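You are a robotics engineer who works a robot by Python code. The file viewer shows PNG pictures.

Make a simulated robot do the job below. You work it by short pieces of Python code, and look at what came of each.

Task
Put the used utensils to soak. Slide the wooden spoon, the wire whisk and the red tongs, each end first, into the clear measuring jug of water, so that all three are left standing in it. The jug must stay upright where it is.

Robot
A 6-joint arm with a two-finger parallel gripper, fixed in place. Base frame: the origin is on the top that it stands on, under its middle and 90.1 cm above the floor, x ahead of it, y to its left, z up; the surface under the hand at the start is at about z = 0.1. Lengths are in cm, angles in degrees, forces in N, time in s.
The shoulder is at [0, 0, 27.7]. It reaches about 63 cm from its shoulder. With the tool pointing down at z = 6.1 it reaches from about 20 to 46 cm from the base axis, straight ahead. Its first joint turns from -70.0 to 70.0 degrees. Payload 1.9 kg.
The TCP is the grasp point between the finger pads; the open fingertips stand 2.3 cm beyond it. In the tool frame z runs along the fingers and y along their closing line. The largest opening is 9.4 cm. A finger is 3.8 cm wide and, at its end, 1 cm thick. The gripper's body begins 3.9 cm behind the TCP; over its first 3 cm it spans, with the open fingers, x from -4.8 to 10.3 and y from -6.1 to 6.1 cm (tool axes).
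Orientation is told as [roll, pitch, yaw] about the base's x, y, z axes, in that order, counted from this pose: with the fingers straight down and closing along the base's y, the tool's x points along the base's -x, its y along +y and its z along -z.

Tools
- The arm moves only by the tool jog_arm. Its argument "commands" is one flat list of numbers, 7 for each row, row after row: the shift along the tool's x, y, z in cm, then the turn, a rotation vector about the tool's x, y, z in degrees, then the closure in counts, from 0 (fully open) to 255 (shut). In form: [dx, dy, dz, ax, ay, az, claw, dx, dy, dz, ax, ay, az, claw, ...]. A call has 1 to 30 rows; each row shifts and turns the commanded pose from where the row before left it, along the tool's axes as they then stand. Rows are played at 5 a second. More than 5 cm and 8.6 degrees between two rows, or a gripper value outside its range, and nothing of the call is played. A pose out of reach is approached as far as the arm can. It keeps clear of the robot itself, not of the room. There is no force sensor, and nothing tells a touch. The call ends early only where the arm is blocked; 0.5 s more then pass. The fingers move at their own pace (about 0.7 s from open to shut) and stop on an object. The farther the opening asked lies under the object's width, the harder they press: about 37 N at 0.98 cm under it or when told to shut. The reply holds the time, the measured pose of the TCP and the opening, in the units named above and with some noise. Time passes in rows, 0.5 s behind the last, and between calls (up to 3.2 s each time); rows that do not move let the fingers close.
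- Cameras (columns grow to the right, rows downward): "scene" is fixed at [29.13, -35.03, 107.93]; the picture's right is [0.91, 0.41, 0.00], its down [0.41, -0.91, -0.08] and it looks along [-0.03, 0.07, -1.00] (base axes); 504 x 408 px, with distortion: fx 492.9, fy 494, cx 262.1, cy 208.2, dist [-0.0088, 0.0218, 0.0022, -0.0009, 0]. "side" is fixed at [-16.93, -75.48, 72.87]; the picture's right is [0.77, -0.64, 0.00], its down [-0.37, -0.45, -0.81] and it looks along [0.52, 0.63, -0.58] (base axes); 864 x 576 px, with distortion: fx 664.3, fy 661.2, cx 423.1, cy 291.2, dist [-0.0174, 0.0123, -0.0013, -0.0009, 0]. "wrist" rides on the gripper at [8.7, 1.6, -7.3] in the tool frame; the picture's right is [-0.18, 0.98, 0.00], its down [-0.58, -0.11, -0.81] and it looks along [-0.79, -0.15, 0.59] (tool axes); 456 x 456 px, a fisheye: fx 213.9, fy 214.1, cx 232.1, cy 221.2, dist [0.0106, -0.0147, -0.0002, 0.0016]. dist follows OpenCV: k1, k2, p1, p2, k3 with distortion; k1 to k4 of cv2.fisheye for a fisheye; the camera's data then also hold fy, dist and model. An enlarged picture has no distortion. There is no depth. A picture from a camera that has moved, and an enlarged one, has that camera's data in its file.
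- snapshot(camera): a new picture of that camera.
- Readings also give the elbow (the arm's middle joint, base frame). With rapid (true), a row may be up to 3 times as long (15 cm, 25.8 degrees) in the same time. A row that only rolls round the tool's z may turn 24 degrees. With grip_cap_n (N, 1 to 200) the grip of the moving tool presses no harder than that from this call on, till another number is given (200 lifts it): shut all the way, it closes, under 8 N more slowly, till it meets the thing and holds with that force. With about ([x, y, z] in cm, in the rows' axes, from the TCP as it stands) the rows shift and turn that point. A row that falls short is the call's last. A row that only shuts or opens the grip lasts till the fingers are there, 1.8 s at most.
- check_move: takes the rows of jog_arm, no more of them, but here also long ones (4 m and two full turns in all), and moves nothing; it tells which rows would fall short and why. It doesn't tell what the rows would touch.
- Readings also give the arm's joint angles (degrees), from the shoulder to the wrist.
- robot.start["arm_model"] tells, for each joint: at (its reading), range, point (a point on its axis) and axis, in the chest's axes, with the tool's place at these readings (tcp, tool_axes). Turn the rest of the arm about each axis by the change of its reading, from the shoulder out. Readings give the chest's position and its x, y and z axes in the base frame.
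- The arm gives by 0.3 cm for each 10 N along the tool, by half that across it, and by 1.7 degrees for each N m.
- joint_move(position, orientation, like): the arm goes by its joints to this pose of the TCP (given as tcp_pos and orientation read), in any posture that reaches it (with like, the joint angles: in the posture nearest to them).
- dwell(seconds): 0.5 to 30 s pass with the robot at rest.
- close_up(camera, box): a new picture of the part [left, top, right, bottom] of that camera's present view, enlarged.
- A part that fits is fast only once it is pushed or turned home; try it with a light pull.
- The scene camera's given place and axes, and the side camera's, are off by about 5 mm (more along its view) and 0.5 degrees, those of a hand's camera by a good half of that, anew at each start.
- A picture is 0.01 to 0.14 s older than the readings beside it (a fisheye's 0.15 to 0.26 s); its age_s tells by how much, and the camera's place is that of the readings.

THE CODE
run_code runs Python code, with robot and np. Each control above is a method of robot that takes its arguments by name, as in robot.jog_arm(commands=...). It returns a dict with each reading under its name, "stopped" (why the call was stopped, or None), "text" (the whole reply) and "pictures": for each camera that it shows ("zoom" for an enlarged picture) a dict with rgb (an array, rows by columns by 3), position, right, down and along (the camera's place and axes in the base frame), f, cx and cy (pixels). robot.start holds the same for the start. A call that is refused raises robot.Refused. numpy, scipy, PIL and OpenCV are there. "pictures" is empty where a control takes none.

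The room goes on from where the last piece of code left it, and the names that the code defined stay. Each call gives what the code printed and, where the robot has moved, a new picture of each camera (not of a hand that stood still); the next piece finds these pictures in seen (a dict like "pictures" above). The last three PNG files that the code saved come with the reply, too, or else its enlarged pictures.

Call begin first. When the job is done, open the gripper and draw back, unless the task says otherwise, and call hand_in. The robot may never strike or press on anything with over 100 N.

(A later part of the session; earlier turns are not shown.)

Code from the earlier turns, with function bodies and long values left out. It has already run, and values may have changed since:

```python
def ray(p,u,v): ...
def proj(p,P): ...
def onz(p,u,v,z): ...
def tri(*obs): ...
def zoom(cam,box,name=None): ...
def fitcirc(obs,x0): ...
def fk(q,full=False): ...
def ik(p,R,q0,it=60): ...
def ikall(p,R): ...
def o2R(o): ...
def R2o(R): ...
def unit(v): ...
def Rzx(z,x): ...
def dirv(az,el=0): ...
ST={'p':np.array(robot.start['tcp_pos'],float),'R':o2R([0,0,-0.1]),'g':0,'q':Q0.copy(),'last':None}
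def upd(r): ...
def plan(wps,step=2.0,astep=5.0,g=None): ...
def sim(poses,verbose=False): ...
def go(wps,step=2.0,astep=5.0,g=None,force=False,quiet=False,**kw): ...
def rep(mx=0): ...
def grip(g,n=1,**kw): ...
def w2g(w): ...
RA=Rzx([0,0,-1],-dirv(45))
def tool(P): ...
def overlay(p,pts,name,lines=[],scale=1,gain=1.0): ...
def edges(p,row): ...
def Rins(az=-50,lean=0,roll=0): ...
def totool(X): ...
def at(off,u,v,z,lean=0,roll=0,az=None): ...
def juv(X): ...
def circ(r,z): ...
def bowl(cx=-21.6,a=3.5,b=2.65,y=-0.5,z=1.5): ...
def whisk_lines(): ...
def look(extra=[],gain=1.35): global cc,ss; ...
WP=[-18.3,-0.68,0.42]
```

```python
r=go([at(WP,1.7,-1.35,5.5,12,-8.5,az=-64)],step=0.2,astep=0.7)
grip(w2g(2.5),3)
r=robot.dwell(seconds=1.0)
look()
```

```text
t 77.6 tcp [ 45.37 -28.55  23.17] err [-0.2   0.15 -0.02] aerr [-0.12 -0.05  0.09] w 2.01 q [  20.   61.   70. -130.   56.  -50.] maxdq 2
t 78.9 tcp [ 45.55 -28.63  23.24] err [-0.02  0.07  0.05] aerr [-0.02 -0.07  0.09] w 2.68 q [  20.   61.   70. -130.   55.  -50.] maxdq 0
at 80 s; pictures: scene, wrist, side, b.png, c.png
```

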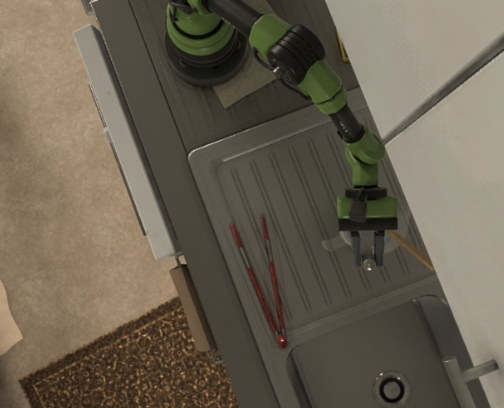

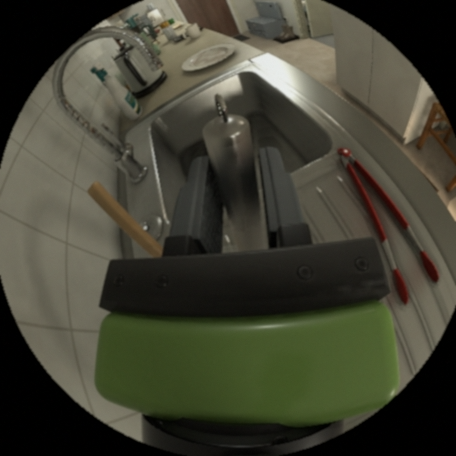

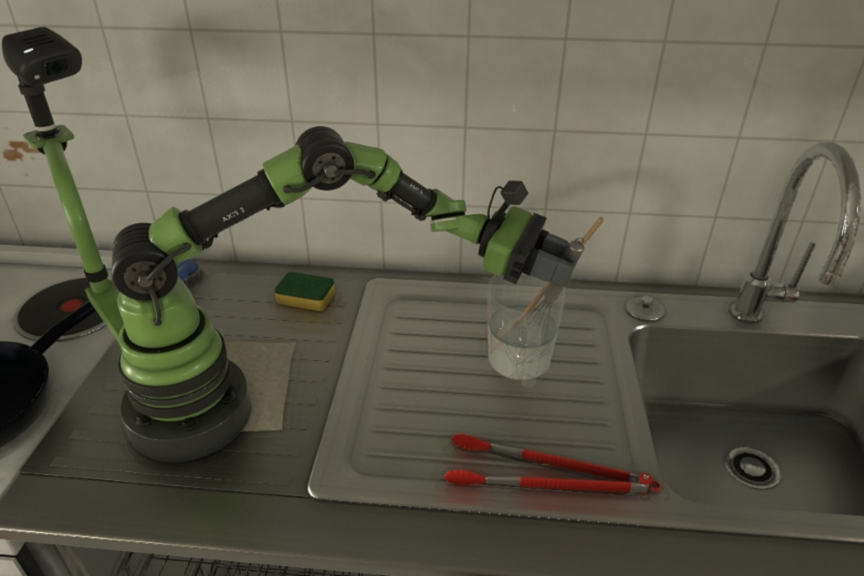

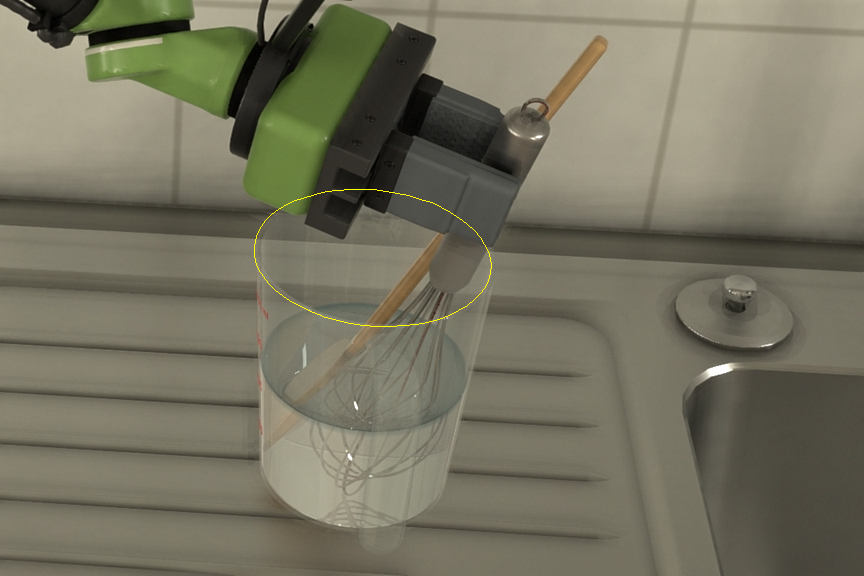

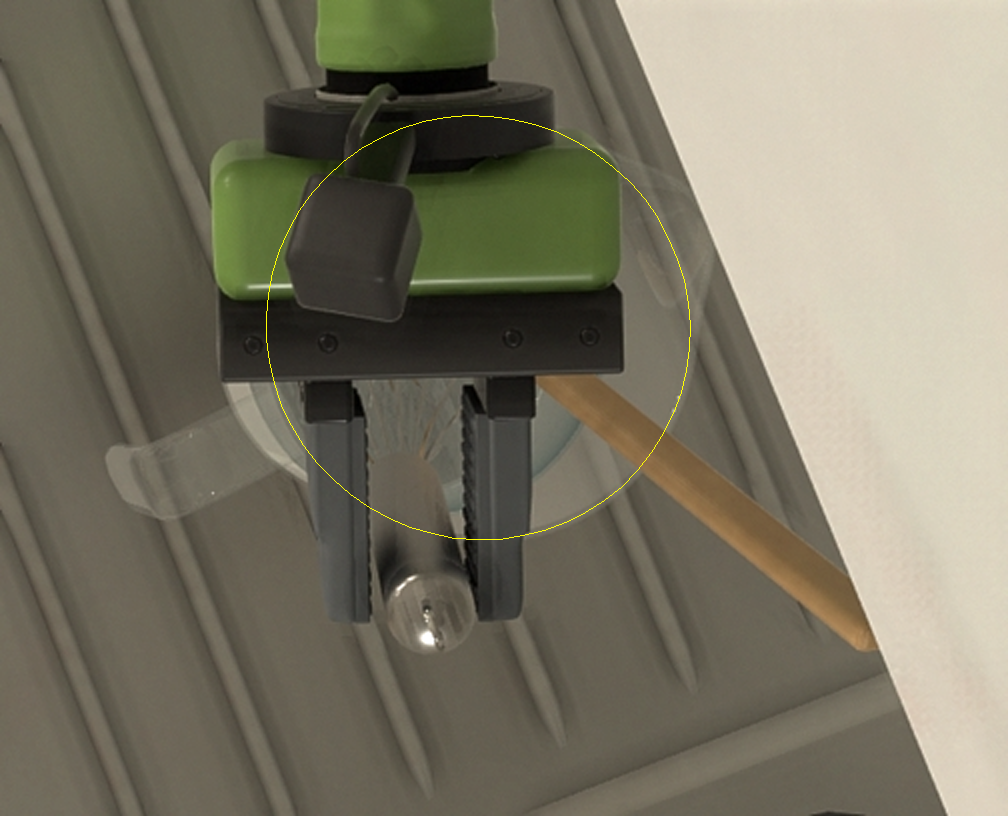

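```python
grip(w2g(4.0),3,grip_cap_n=30)
p0=ST['p'].copy();Rc=ST['R'].copy()
r=go([(p0-5*Rc[:,2]+[0,0,1],Rc)],step=0.7)
r=go([([33,-21,36],Rins(-58,8))],step=1.5,astep=3)
look()
```

```text
t 80.9 tcp [ 45.38 -28.54  23.19] err [-0.19  0.16  0.  ] aerr [-0.02 -0.07  0.09] w 4.11 q [  20.   61.   70. -130.   55.  -50.] maxdq 0
t 82.9 tcp [ 43.25 -24.16  25.26] err [-0.1   0.18  0.04] aerr [-0.02 -0.1   0.09] w 4.11 q [  15.   51.   86. -132.   62.  -47.] maxdq 2
t 85.6 tcp [ 32.83 -20.99  35.95] err [-0.17  0.01 -0.05] aerr [ 0.03 -0.05  0.2 ] w 4.11 q [  16.   16.  121. -141.   62.  -51.] maxdq 4
at 86 s; pictures: scene, wrist, side, b.png, c.png
```

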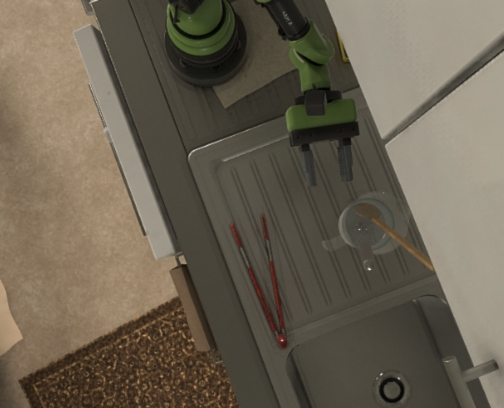

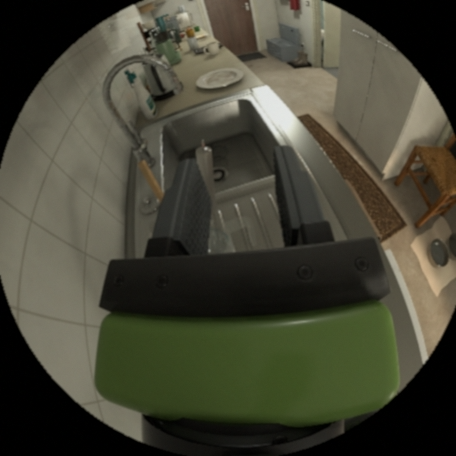

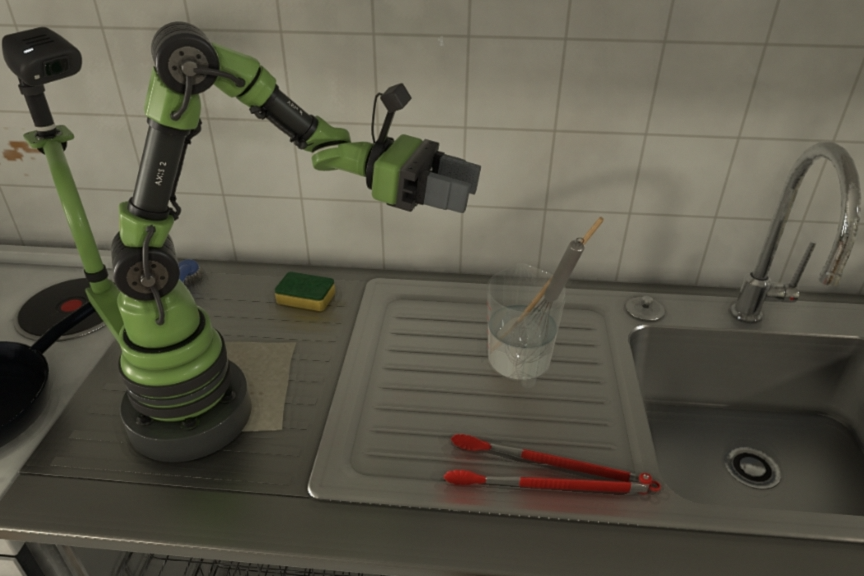

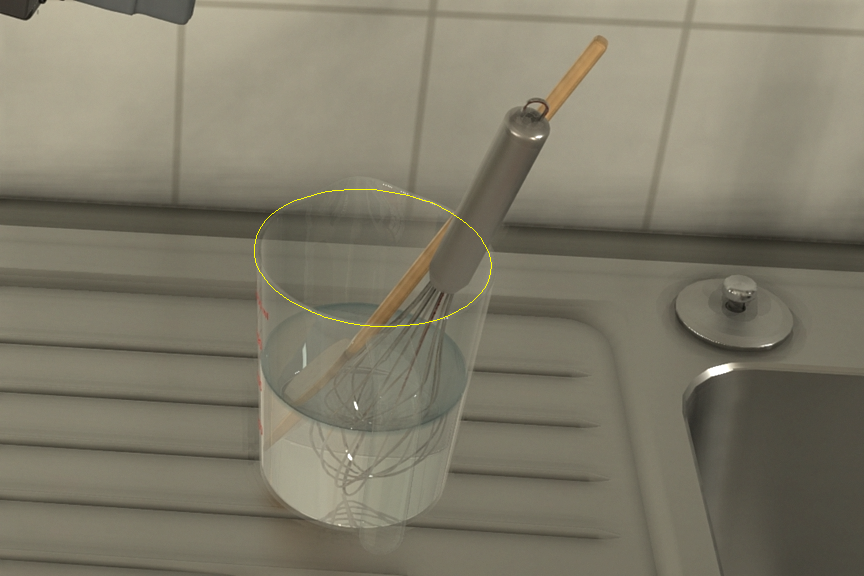

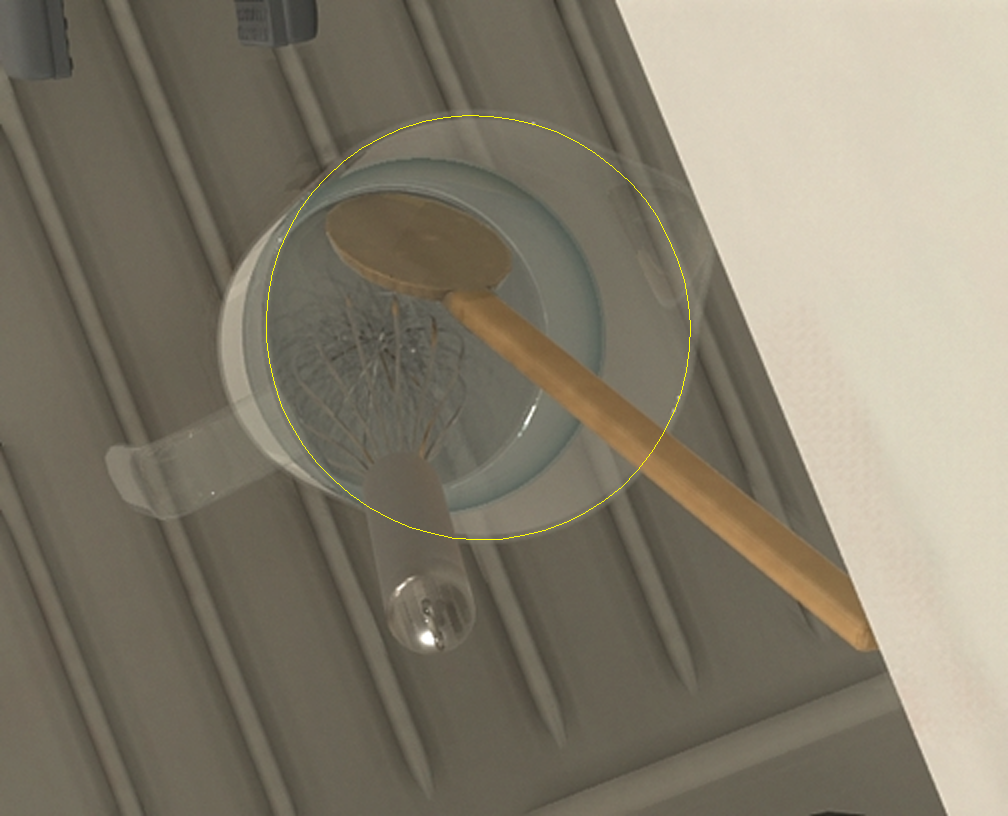

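```python
A,e=tri((cc,434,320),(ss,600,42)); print('spoon top',juv(A),e)
B,e=tri((cc,236,150),(ss,351,350)); print('spoon neck',juv(B),e)
A2,e=tri((cc,215,305),(ss,529,118)); print('whisk top',juv(A2),e)
B2,e=tri((cc,199,233),(ss,447,285)); print('whisk neck',juv(B2),e)
tc=zoom('scene',[205,205,315,355]); ts=zoom('side',[435,415,675,515],'b.png')
overlay(tc,[],'a.png',scale=2,gain=1.3)
th=zoom('side',[590,450,675,510],'c.png')
```

```text
spoon top [ 9.63  4.77 24.94] [0.04, 0.04]
spoon neck [-0.64  1.87  6.46] [0.07, 0.07]
whisk top [ 6.29 -5.8  26.57] [0.05, 0.05]
whisk neck [ 3.54 -3.36 15.26] [0.33, 0.33]
at 86 s; pictures: b.png, a.png, c.png
```

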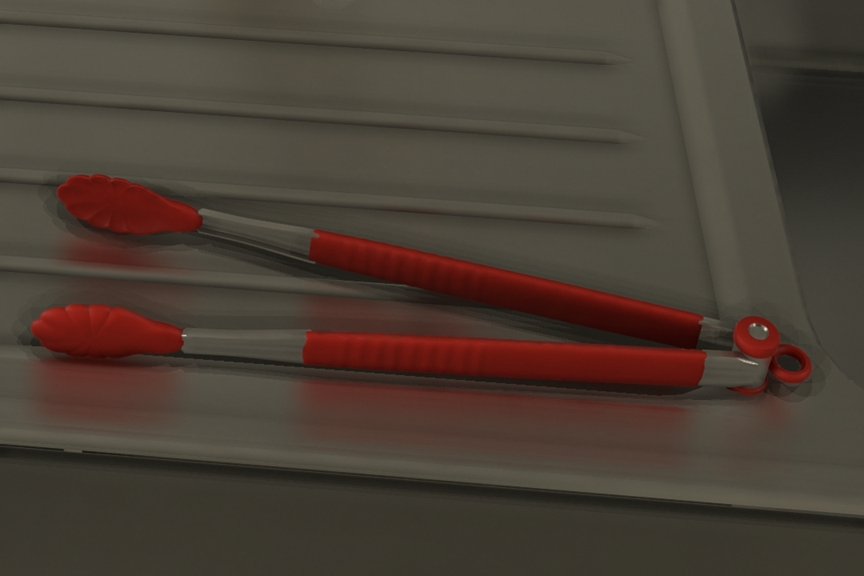

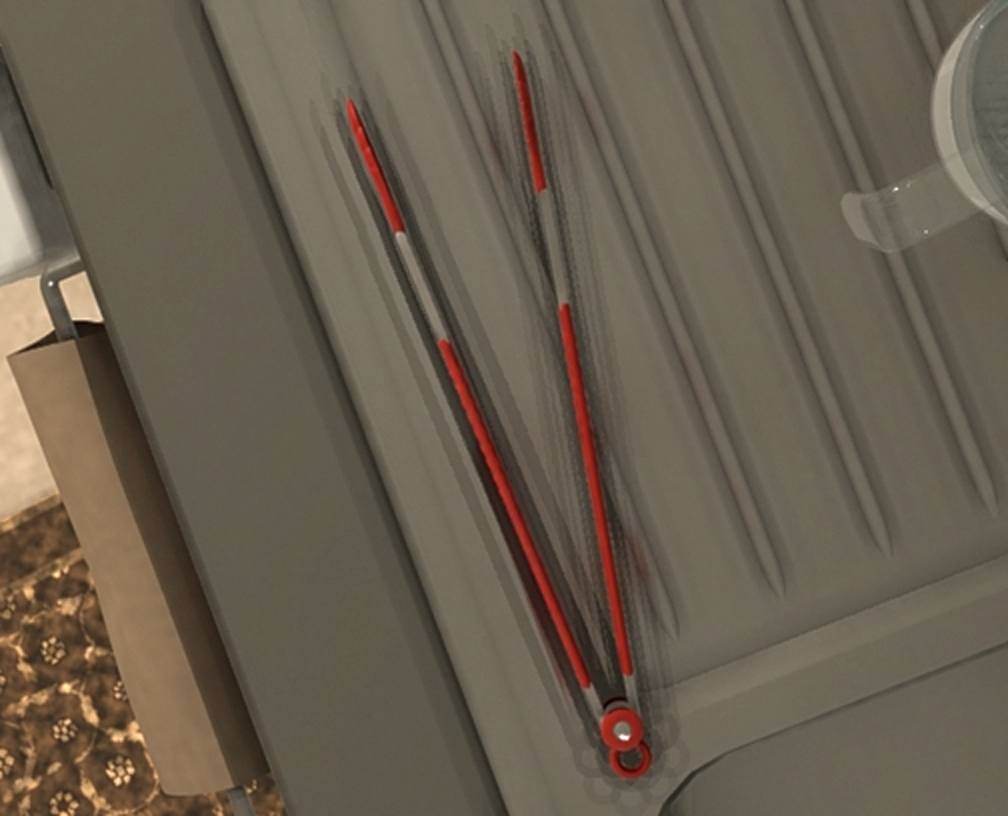

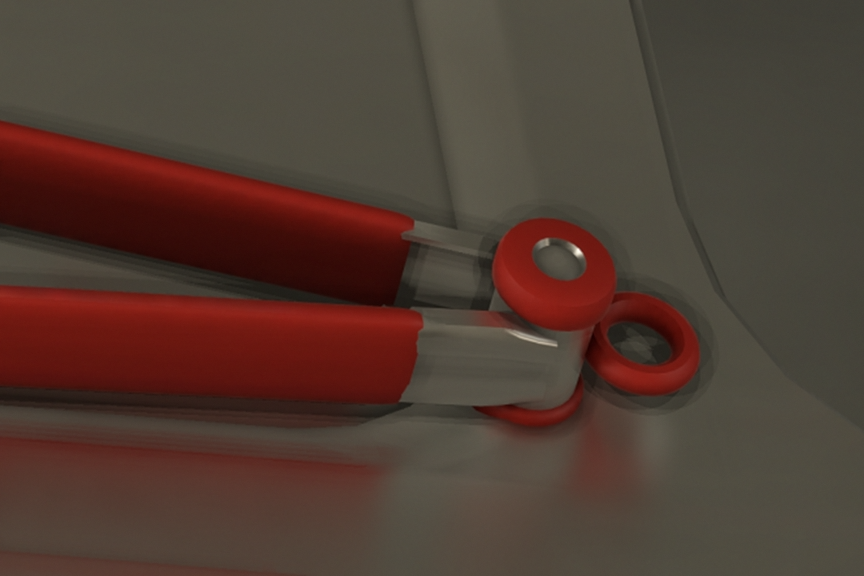

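```python
T1,e=tri((tc,175,49.5),(ts,32,328)); print('tip1',T1,e)
T2,e=tri((tc,258,26),(ts,57,192)); print('tip2',T2,e)
S1,e=tri((tc,222,170),(ts,307,332)); print('sleeve1 top',S1,e)
S2,e=tri((tc,282,152),(ts,317,231)); print('sleeve2 top',S2,e)
H,e=tri((tc,311,365),(th,559,258)); print('hinge top',H,e)
Hr,e=tri((tc,315,379),(th,644,336)); print('ring',Hr,e)
TM=(T1+T2)/2; d=H-TM; d[2]=0; L=np.linalg.norm(d); d/=L; AZT=np.degrees(np.arctan2(d[1],d[0])); print(L,AZT,np.linalg.norm(T1-T2))
for s in (8,11,13,15,17,19):
    for tilt in (0,15,30,45,60):
        z=dirv(AZT,-90+tilt); G=TM+d*s; G[2]=1.2; p=G-1.2*z
        for sg in (1,-1):
            R=Rzx(z,sg*d); a=[o for o,ok in ikall(p,R) if ok]
            if a: print(s,tilt,sg,a[:3])
```

```text
tip1 [ 21.22 -33.23   1.45] [0.16, 0.16]
tip2 [ 26.42 -28.8    1.25] [0.11, 0.11]
sleeve1 top [ 28.46 -40.27   2.25] [0.09, 0.09]
sleeve2 top [ 32.2  -37.13   2.17] [0.15, 0.15]
hinge top [ 40.75 -50.96   2.85] [0.03, 0.03]
ring [ 41.63 -52.02   1.52] [0.04, 0.04]
26.161573442742313 -49.67426078445027 6.834098331162641
8 15 1 [array([ 52.,  79.,  53.,  -9.,  39., 167.])]
8 15 -1 [array([ 52.,  79.,  53.,  -9.,  39., -13.])]
8 30 1 [array([  53.,   74.,   75., -143.,   -3.,  -38.]), array([ 53.,  74.,  75.,  36.,   3., 140.])]
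8 30 -1 [array([  53.,   74.,   75., -143.,   -3.,  142.]), array([ 53.,  74.,  75.,  37.,   3., -40.])]
8 45 1 [array([  53.,   75.,   86.,    2.,  -30., -170.])]
8 45 -1 [array([ 53.,  75.,  86.,   2., -30.,  10.])]
8 60 1 [array([  53.,   80.,   90.,   12.,  -59., -164.]), array([ 53.,  80.,  90., 160.,  59., -15.])]
8 60 -1 [array([ 53.,  80.,  90.,  12., -59.,  16.]), array([ 53.,  80.,  90., 160.,  59., 165.])]
11 30 1 [array([ 52.,  79.,  59.,   3.,  14., 168.])]
11 30 -1 [array([ 52.,  79.,  59.,   3.,  14., -12.])]
11 45 1 [array([  53.,   78.,   73.,   -2.,  -19., -170.])]
11 45 -1 [array([ 53.,  78.,  74.,  -2., -19.,  10.])]
11 60 1 [array([  53.,   83.,   79.,    9.,  -48., -166.]), array([ 53.,  83.,  79., 163.,  48., -11.])]
11 60 -1 [array([ 53.,  83.,  79.,   8., -48.,  14.]), array([ 53.,  83.,  79., 163.,  48., 169.])]
13 30 1 [array([ 52.,  85.,  44.,  -3.,  24., 168.])]
13 30 -1 [array([ 52.,  85.,  44.,  -3.,  24., -12.])]
13 45 1 [array([  52.,   82.,   63.,   -8.,  -12., -168.])]
13 45 -1 [array([ 52.,  82.,  63.,  -8., -12.,  12.])]
13 60 1 [array([  53.,   85.,   70.,    6.,  -41., -167.])]
13 60 -1 [array([ 53.,  85.,  70.,   6., -41.,  13.])]
15 45 1 [array([  52.,   86.,   51.,  -42.,   -3., -138.]), array([ 52.,  86.,  51., 136.,   3.,  40.])]
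15 45 -1 [array([ 52.,  86.,  51., -42.,  -3.,  42.]), array([  52.,   86.,   51.,  137.,    3., -140.])]
15 60 1 [array([  53.,   88.,   60.,    3.,  -33., -169.])]
15 60 -1 [array([ 53.,  88.,  60.,   3., -33.,  12.])]
17 45 1 [array([ 52.,  93.,  32.,   8.,  11., 165.])]
17 45 -1 [array([ 52.,  93.,  32.,   8.,  11., -15.])]
17 60 1 [array([  52.,   93.,   47.,   -1.,  -23., -169.])]
17 60 -1 [array([ 52.,  93.,  47.,  -1., -23.,  11.])]
19 60 1 [array([  52.,  102.,   23.,  -21.,   -7., -157.]), array([ 52., 102.,  23., 156.,   7.,  20.])]
19 60 -1 [array([  52.,  102.,   23.,  156.,    7., -160.]), array([ 52., 102.,  23., -21.,  -7.,  23.])]
at 86 s; pictures: none, as the robot has not moved
```

```python
def RT(az,tilt): return Rzx(dirv(az,-90+tilt),-dirv(az))
dT=dirv(AZT); G=TM+dT*10.8; G[2]=0
RT1=RT(AZT,20)
pG=G-0.8*dT+[0,0,3.45]
print(pG,ikall(pG,RT1))
r=go([([26,-26,27],RA),([27,-33,18],RT(AZT,10)),(pG+[0,0,5],RT1)],step=2.2,astep=5.5,g=w2g(7.0))
wt=zoom('wrist',[130,20,340,250],'a.png'); st=zoom('side',[435,400,675,530],'b.png')
```

```text
[ 30.29 -38.64   3.45] [(array([  52.,   81.,   47., -169.,  -38., -174.]), False), (array([ 52.,  81.,  47.,  -8.,  38., -13.]), True)]
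t 95.6 tcp [ 30.2  -38.58   8.42] err [-0.09  0.06 -0.03] aerr [-0.24  0.29  0.04] w 6.98 q [ 52.  71.  53. -10.  41. -14.] maxdq 8
at 96 s; pictures: scene, wrist, side, a.png, b.png
```

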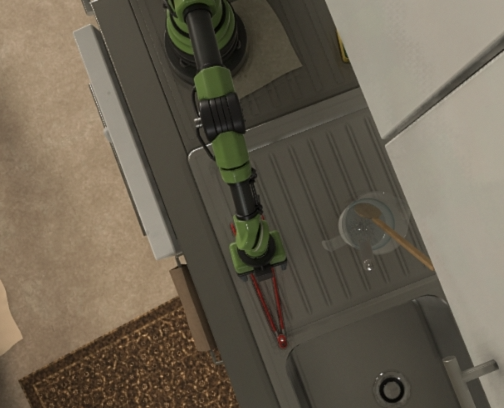

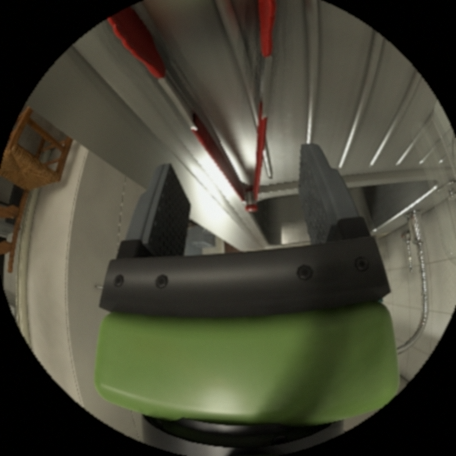

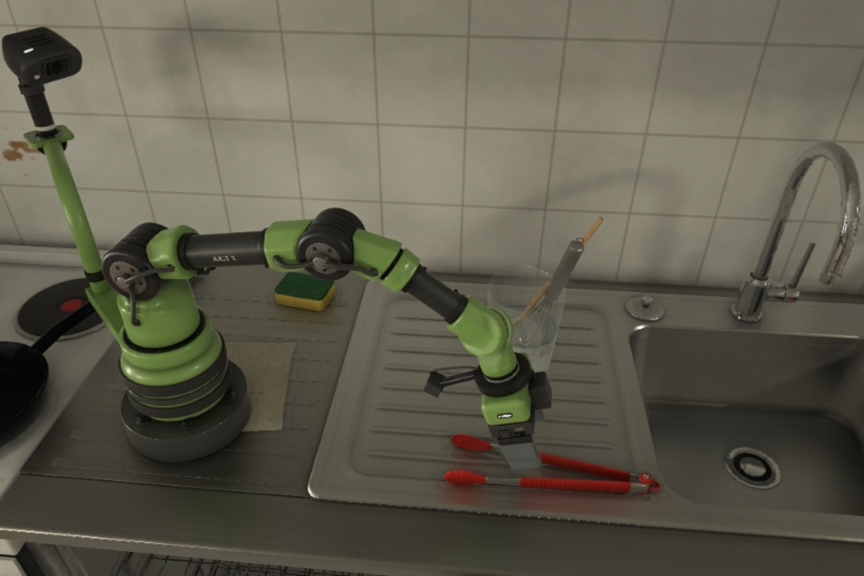

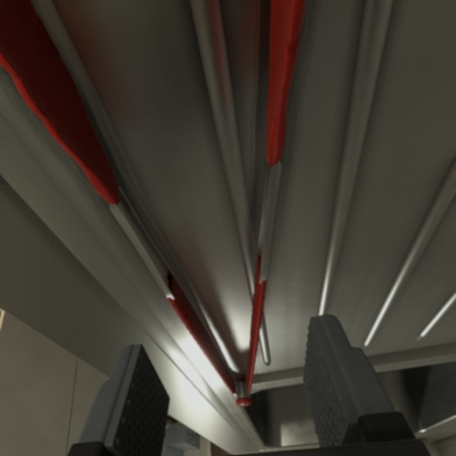

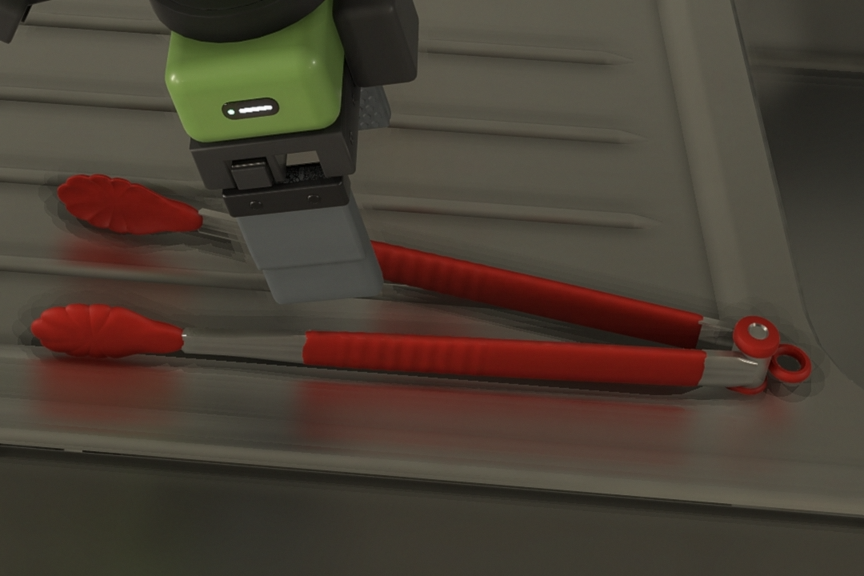

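```python
nT=dirv(AZT+90)
a=onz(wt,169,276,1.9)-0.33*ST['mR'][:,1]; b=onz(wt,260,254,1.9)-0.33*ST['mR'][:,1]; h=onz(wt,243,385,2.6)-0.33*ST['mR'][:,1]
print([( (X-TM)@dT,(X-TM)@nT) for X in (a,b,h)])
off=((a+b)/2-TM)@nT; print(off)
pG=TM+dT*11.2+nT*np.clip(off,-0.5,0.5); pG[2]=3.45
r=go([(pG+[0,0,3],RT1),(pG,RT1)],step=0.7)
st=zoom('side',[435,400,675,530],'a.png')
grip(w2g(4.0),3,grip_cap_n=25)
wt=zoom('wrist',[130,20,340,250],'b.png')
```

```text
[(np.float64(8.916572321262045), np.float64(-2.2720042305117243)), (np.float64(8.681148868434368), np.float64(2.180097274049564)), (np.float64(21.756784718734643), np.float64(0.18854215170655295))]
-0.04595347823107764
t 97.9 tcp [ 30.94 -39.59   3.49] err [-0.09 -0.01  0.04] aerr [-0.3   0.36  0.  ] w 6.98 q [ 52.  85.  35. -11.  46. -15.] maxdq 4
t 99.7 tcp [ 30.93 -39.58   3.5 ] err [-0.1   0.    0.05] aerr [-0.3   0.36  0.  ] w 4.09 q [ 52.  85.  35. -11.  46. -15.] maxdq 0
at 100 s; pictures: scene, wrist, side, a.png, b.png
```

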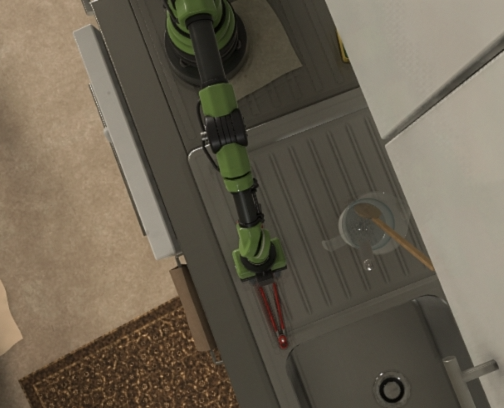

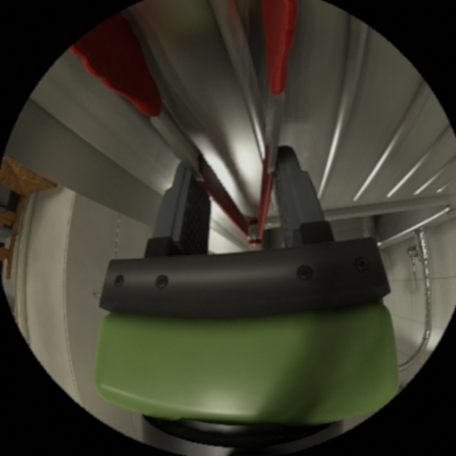

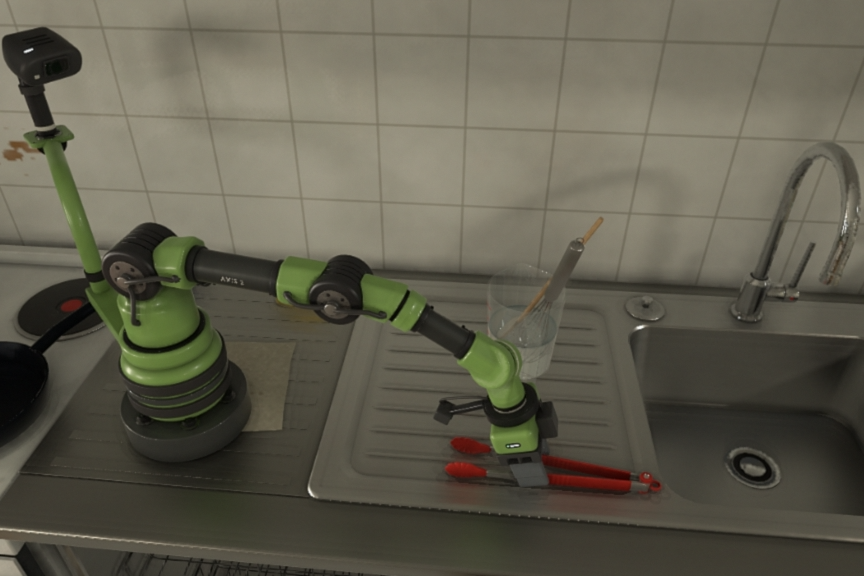

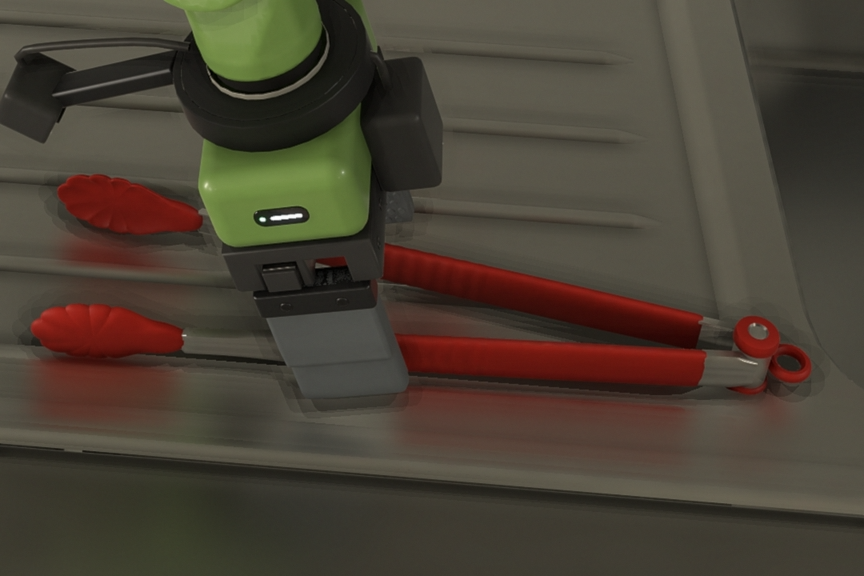

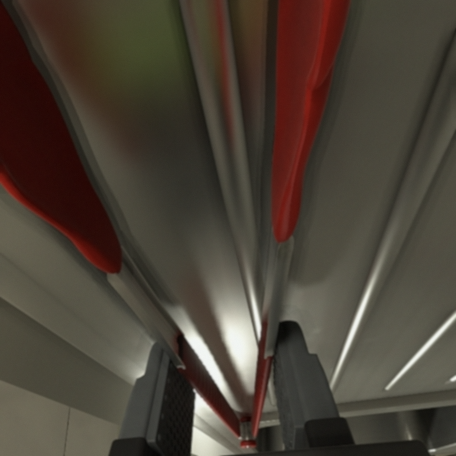

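```python
for w in (3.3,2.6,1.9,1.2):
    grip(w2g(w),1)
grip(255,3)
wt=zoom('wrist',[130,0,340,250],'b.png');st=zoom('side',[435,400,675,530],'a.png')
```

```text
t 100.3 tcp [ 30.92 -39.58   3.5 ] err [-0.11  0.    0.05] aerr [-0.3   0.36  0.  ] w 3.35 q [ 52.  85.  35. -11.  46. -15.] maxdq 0
t 100.9 tcp [ 30.91 -39.58   3.49] err [-0.12  0.    0.04] aerr [-0.24  0.29  0.04] w 2.59 q [ 52.  85.  35. -11.  46. -15.] maxdq 0
t 101.5 tcp [ 30.91 -39.57   3.49] err [-0.12  0.01  0.04] aerr [-0.24  0.29  0.04] w 1.87 q [ 52.  85.  35. -11.  46. -15.] maxdq 0
t 102.3 tcp [ 30.96 -39.51   3.67] err [-0.07  0.07  0.22] aerr [-0.67  0.17  0.17] w 1.31 q [ 52.  85.  36. -11.  45. -15.] maxdq 0
t 104.1 tcp [ 30.99 -39.49   3.68] err [-0.04  0.09  0.23] aerr [-0.24  0.29  0.04] w 1.05 q [ 52.  85.  36. -11.  46. -15.] maxdq 0
at 104 s; pictures: scene, wrist, side, b.png, a.png
```

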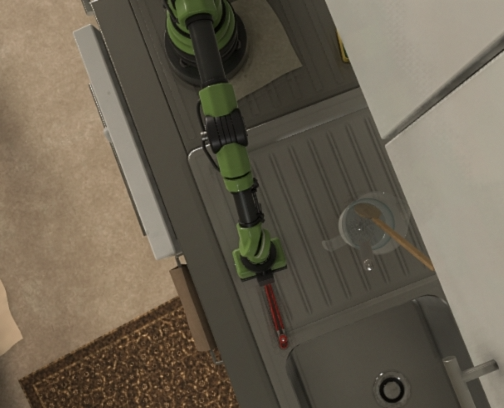

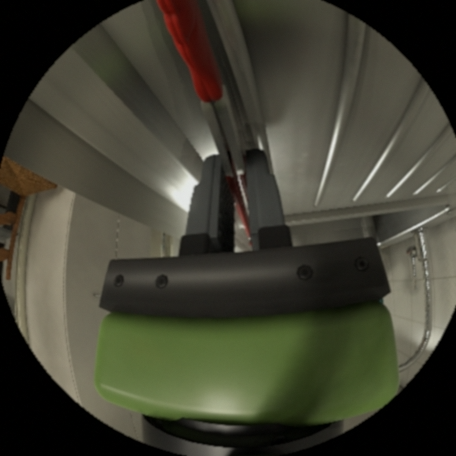

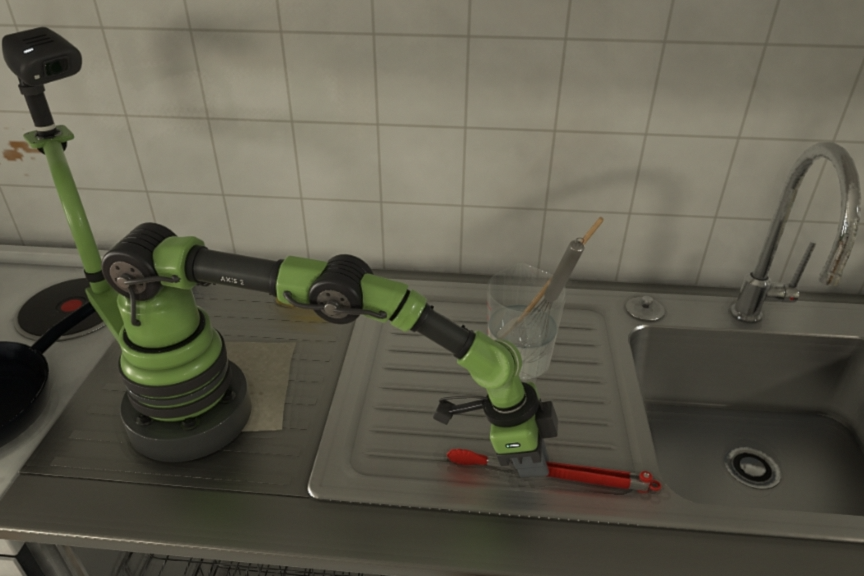

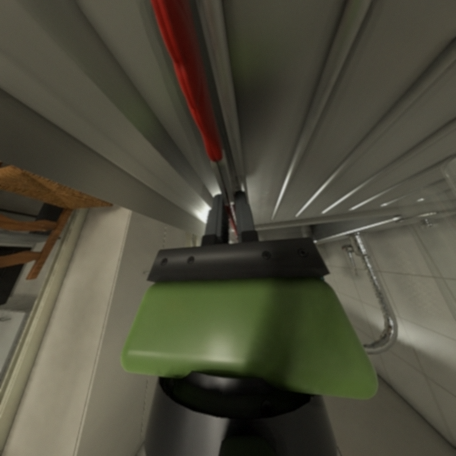

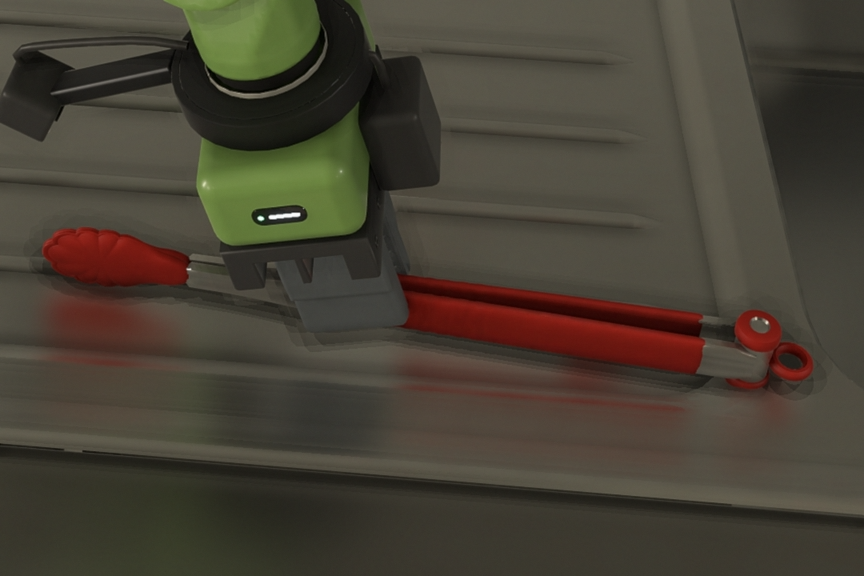

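```python
r=go([(pG+[0,0,3.2]-0.5*dT,RT1)],step=0.6)
r=robot.dwell(seconds=1)
st=zoom('side',[435,380,675,530],'a.png')
```

```text
t 105.8 tcp [ 30.65 -39.39   6.8 ] err [-0.06 -0.19  0.15] aerr [-0.24  0.29  0.04] w 1.05 q [ 52.  77.  45. -11.  44. -14.] maxdq 2
at 107 s; pictures: scene, wrist, side, a.png
```

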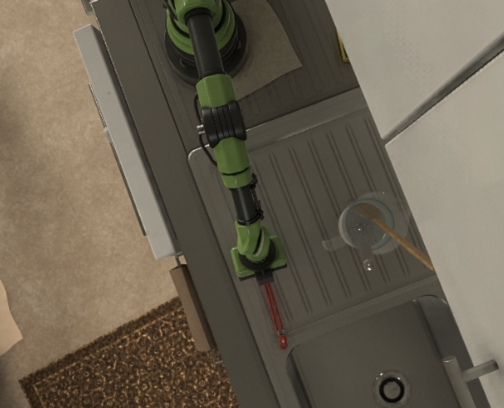

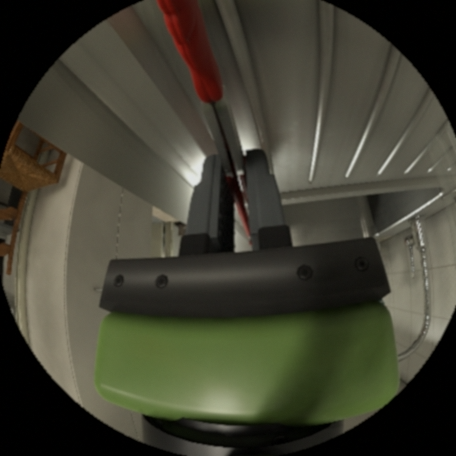

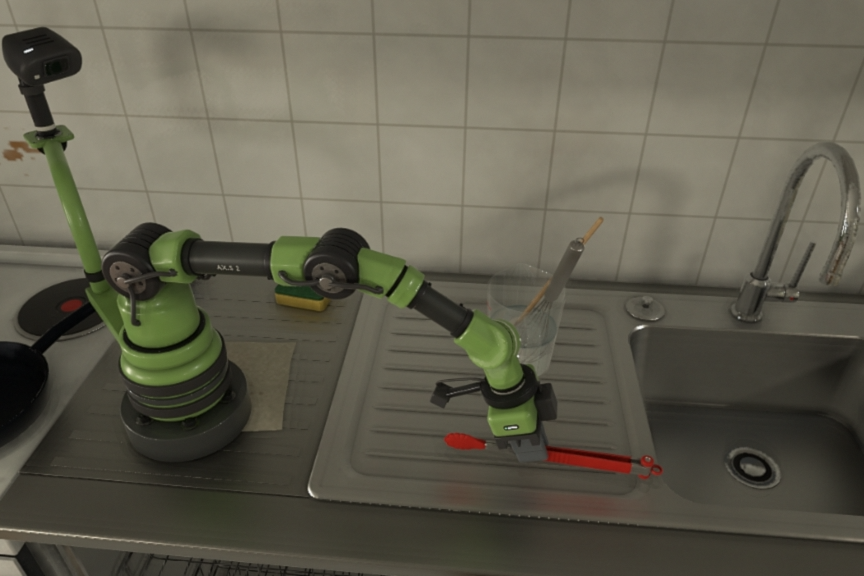

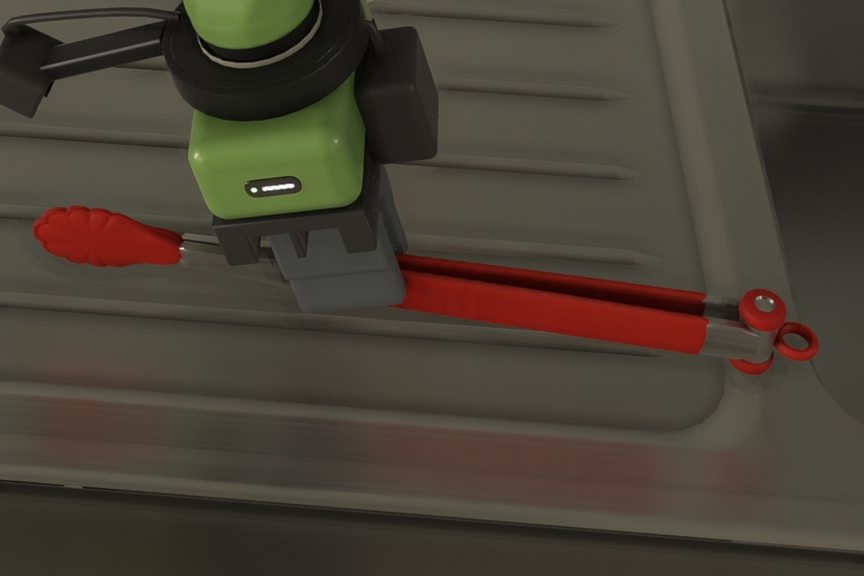

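```python
pD=np.array([26.0,-18.0,3.45])
wps=[([28,-33,7.5],RT(-70,20)),([26.5,-24,7.5],RT(-110,20)),(pD+[0,0,3],RT(-135,19.5))]
rows,poses=plan(wps,1.2,3.5); print(sim(poses))
r=go(wps,step=1.2,astep=3.5)
st=zoom('side',[330,300,500,500],'a.png'); ct=zoom('scene',[200,105,350,225],'b.png')
```

```text
(True, np.float64(10.065205328507972), array([ 25.14,  56.56, 100.16, -43.81,  40.41, 128.94]))
t 112.4 tcp [ 25.88 -18.14   6.55] err [-0.12 -0.14  0.1 ] aerr [-0.35  0.08  0.37] w 1.04 q [ 25.  57. 100. -45.  40. 130.] maxdq 10
at 112 s; pictures: scene, wrist, side, a.png, b.png
```

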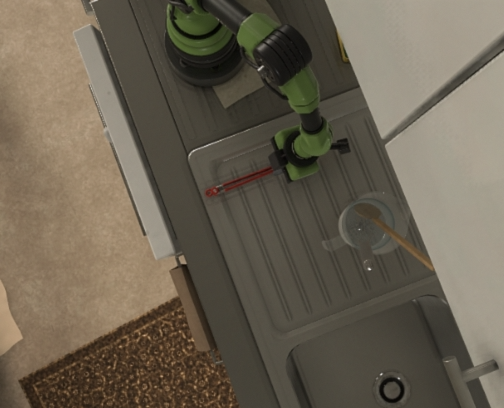

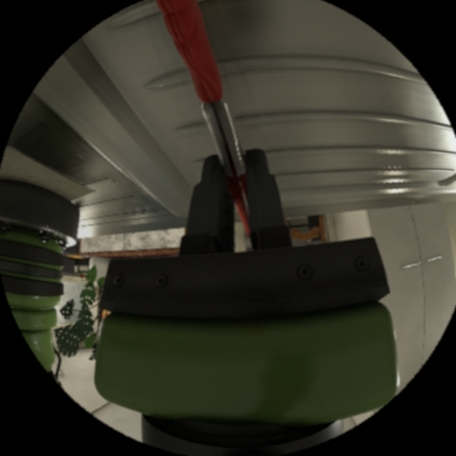

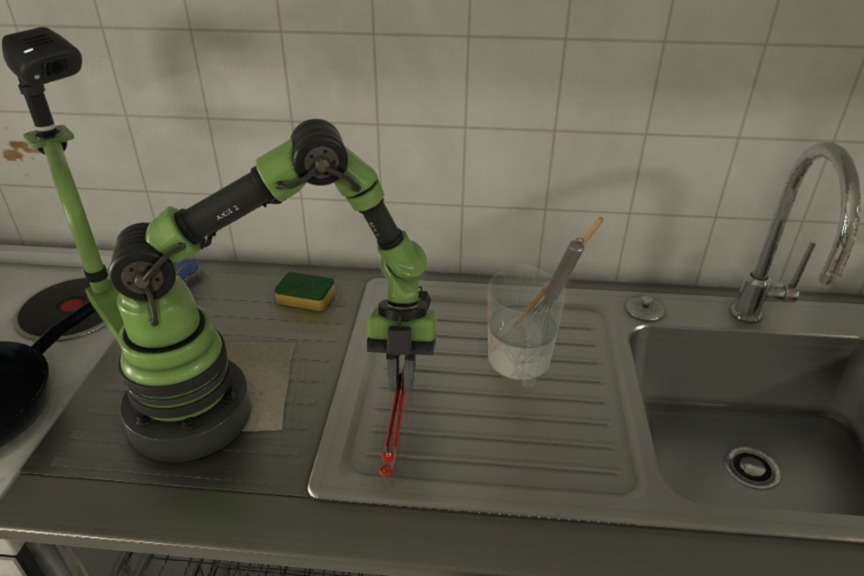

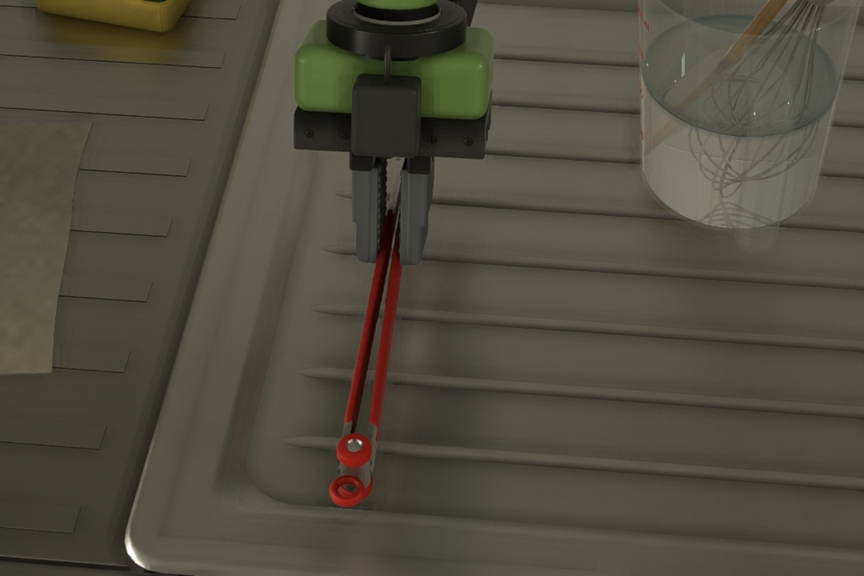

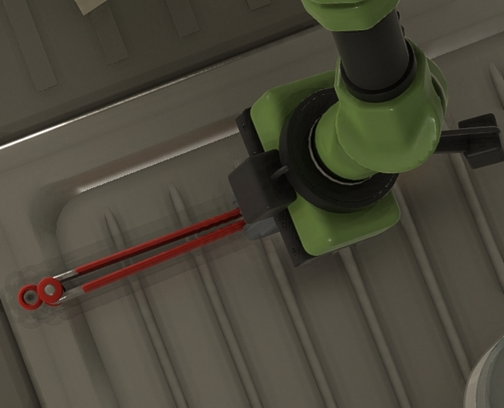

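```python
X,e=tri((ct,50,290),(st,354,446)); print('hinge top',X,e)
pD=np.array([27.3,-19.3,3.42]); RD=RT(-135,19.3)
r=go([(pD+[0,0,2.5],RD),(pD,RD)],step=0.5)
for w in (1.6,2.2,2.9,3.6,4.3,5.0,6.5):
    grip(w2g(w),1)
r=go([(pD+[0,0,8],RD)],step=1.0)
st=zoom('side',[330,300,500,500],'a.png'); ct=zoom('scene',[200,105,350,225],'b.png')
```

```text
hinge top [ 15.54 -28.59   5.78] [0.18, 0.18]
t 115.1 tcp [ 27.09 -19.35   3.81] err [-0.21 -0.05  0.39] aerr [-0.69  0.16  0.13] w 1.04 q [ 26.  64.  92. -45.  41. 128.] maxdq 2
t 116.2 tcp [ 27.16 -19.34   3.58] err [-0.14 -0.04  0.16] aerr [-0.14  0.    0.23] w 1.67 q [ 26.  64.  92. -44.  41. 128.] maxdq 0
t 116.8 tcp [ 27.16 -19.35   3.57] err [-0.14 -0.05  0.15] aerr [-0.14  0.    0.23] w 2.24 q [ 26.  64.  92. -44.  41. 128.] maxdq 0
t 117.4 tcp [ 27.16 -19.35   3.57] err [-0.14 -0.05  0.15] aerr [-0.14  0.    0.23] w 2.99 q [ 26.  64.  92. -44.  41. 128.] maxdq 0
t 118.2 tcp [ 27.16 -19.35   3.56] err [-0.14 -0.05  0.14] aerr [-0.14  0.    0.23] w 3.66 q [ 26.  64.  92. -44.  41. 128.] maxdq 0
t 119.0 tcp [ 27.16 -19.34   3.55] err [-0.14 -0.04  0.13] aerr [-0.14  0.    0.23] w 4.15 q [ 26.  64.  92. -44.  41. 128.] maxdq 0
t 119.8 tcp [ 27.16 -19.34   3.55] err [-0.14 -0.04  0.13] aerr [-0.14  0.    0.23] w 4.84 q [ 26.  64.  92. -44.  41. 128.] maxdq 0
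t 120.4 tcp [ 27.16 -19.34   3.54] err [-0.14 -0.04  0.12] aerr [-0.14  0.    0.23] w 6.52 q [ 26.  64.  92. -44.  41. 128.] maxdq 0
t 122.6 tcp [ 27.24 -19.32  11.48] err [-0.06 -0.02  0.06] aerr [-0.14  0.    0.23] w 6.52 q [ 26.  50.  96. -41.  51. 116.] maxdq 2
at 123 s; pictures: scene, wrist, side, a.png, b.png
```

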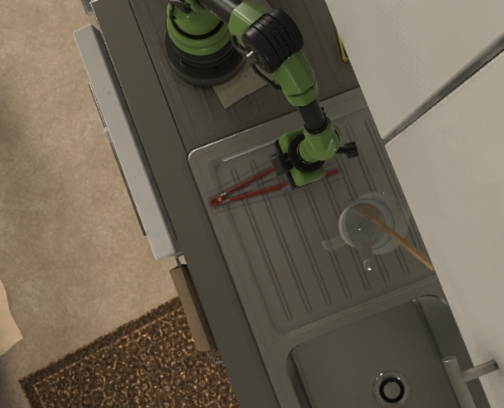

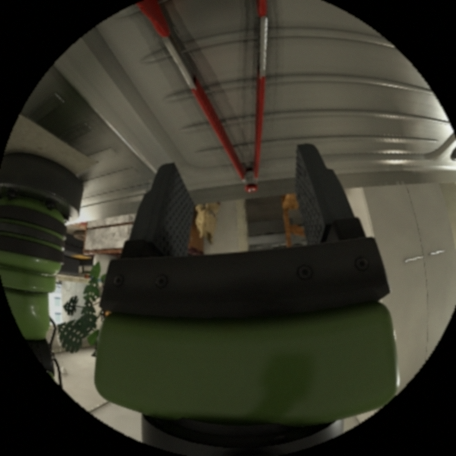

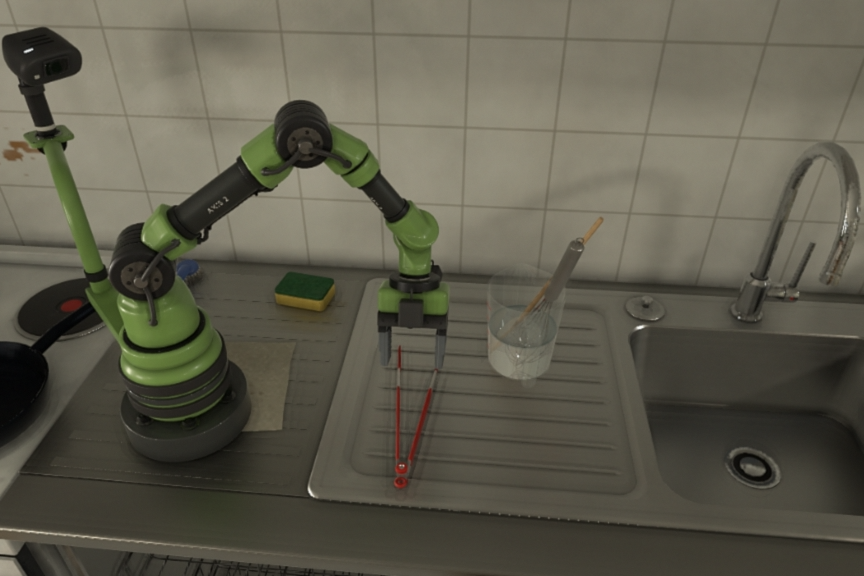

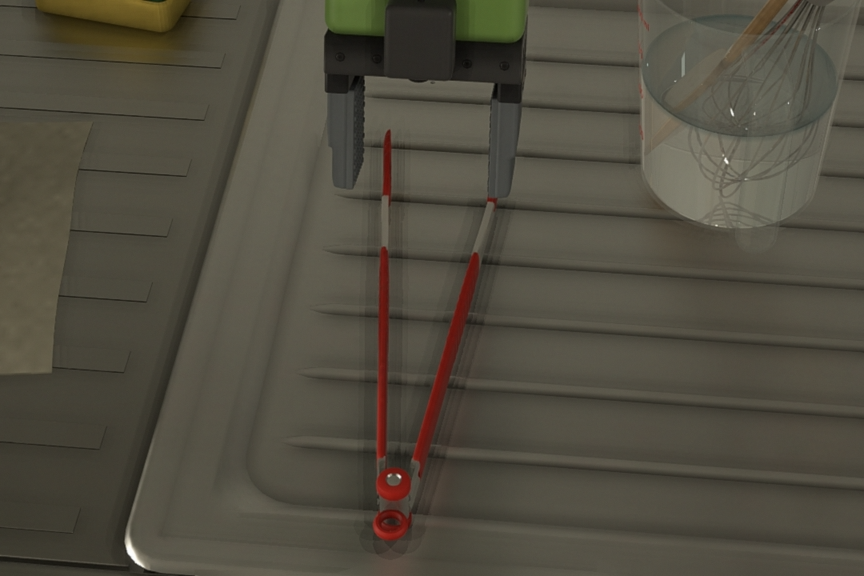

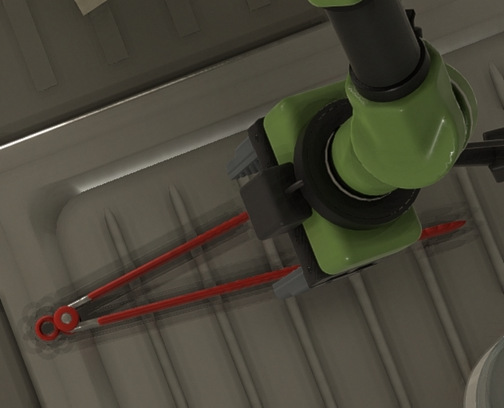

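```python
H2,e=tri((ct,66,318),(st,394,479)); print('hinge top',H2,e)
Ta=onz(ct,466,222,1.3); Tb=onz(st,388,131,1.6); print(Ta,Tb)
W=seen['wrist']
sa=onz(W,197,88,1.9)-0.33*ST['mR'][:,1]; sb=onz(W,261,78,1.9)-0.33*ST['mR'][:,1]; print(sa,sb,(sa+sb)/2)
d2=(sa+sb)/2-H2; print(np.degrees(np.arctan2(d2[1],d2[0])), np.linalg.norm(d2[:2]))
def Rdown(azx,tilt=0): return Rzx(dirv(azx+180,-90+tilt),dirv(azx))
wps=[([25,-21,20],Rdown(45)),([23,-23,20],Rdown(135)),([21,-25.5,20],Rdown(225)),([19.8,-27,9],Rdown(225,10))]
r=go(wps,step=2.2,astep=7,g=w2g(4.5))
wt=zoom('wrist',[140,40,340,250],'a.png'); st=zoom('side',[330,300,500,500],'b.png')
```

```text
hinge top [ 16.9  -29.66   3.48] [0.2, 0.2]
[ 37.67 -13.06   1.3 ] [33.1 -8.6  1.6]
[ 26.42 -17.05   1.9 ] [ 29.73 -20.48   1.9 ] [ 28.07 -18.76   1.9 ]
44.29078960024525 15.608497636698544
t 130.9 tcp [ 19.83 -27.28   9.02] err [ 0.03 -0.28  0.02] aerr [-0.56  0.14  0.45] w 4.49 q [  58.   52.   98.    7.   39. -128.] maxdq 8
at 131 s; pictures: scene, wrist, side, a.png, b.png
```

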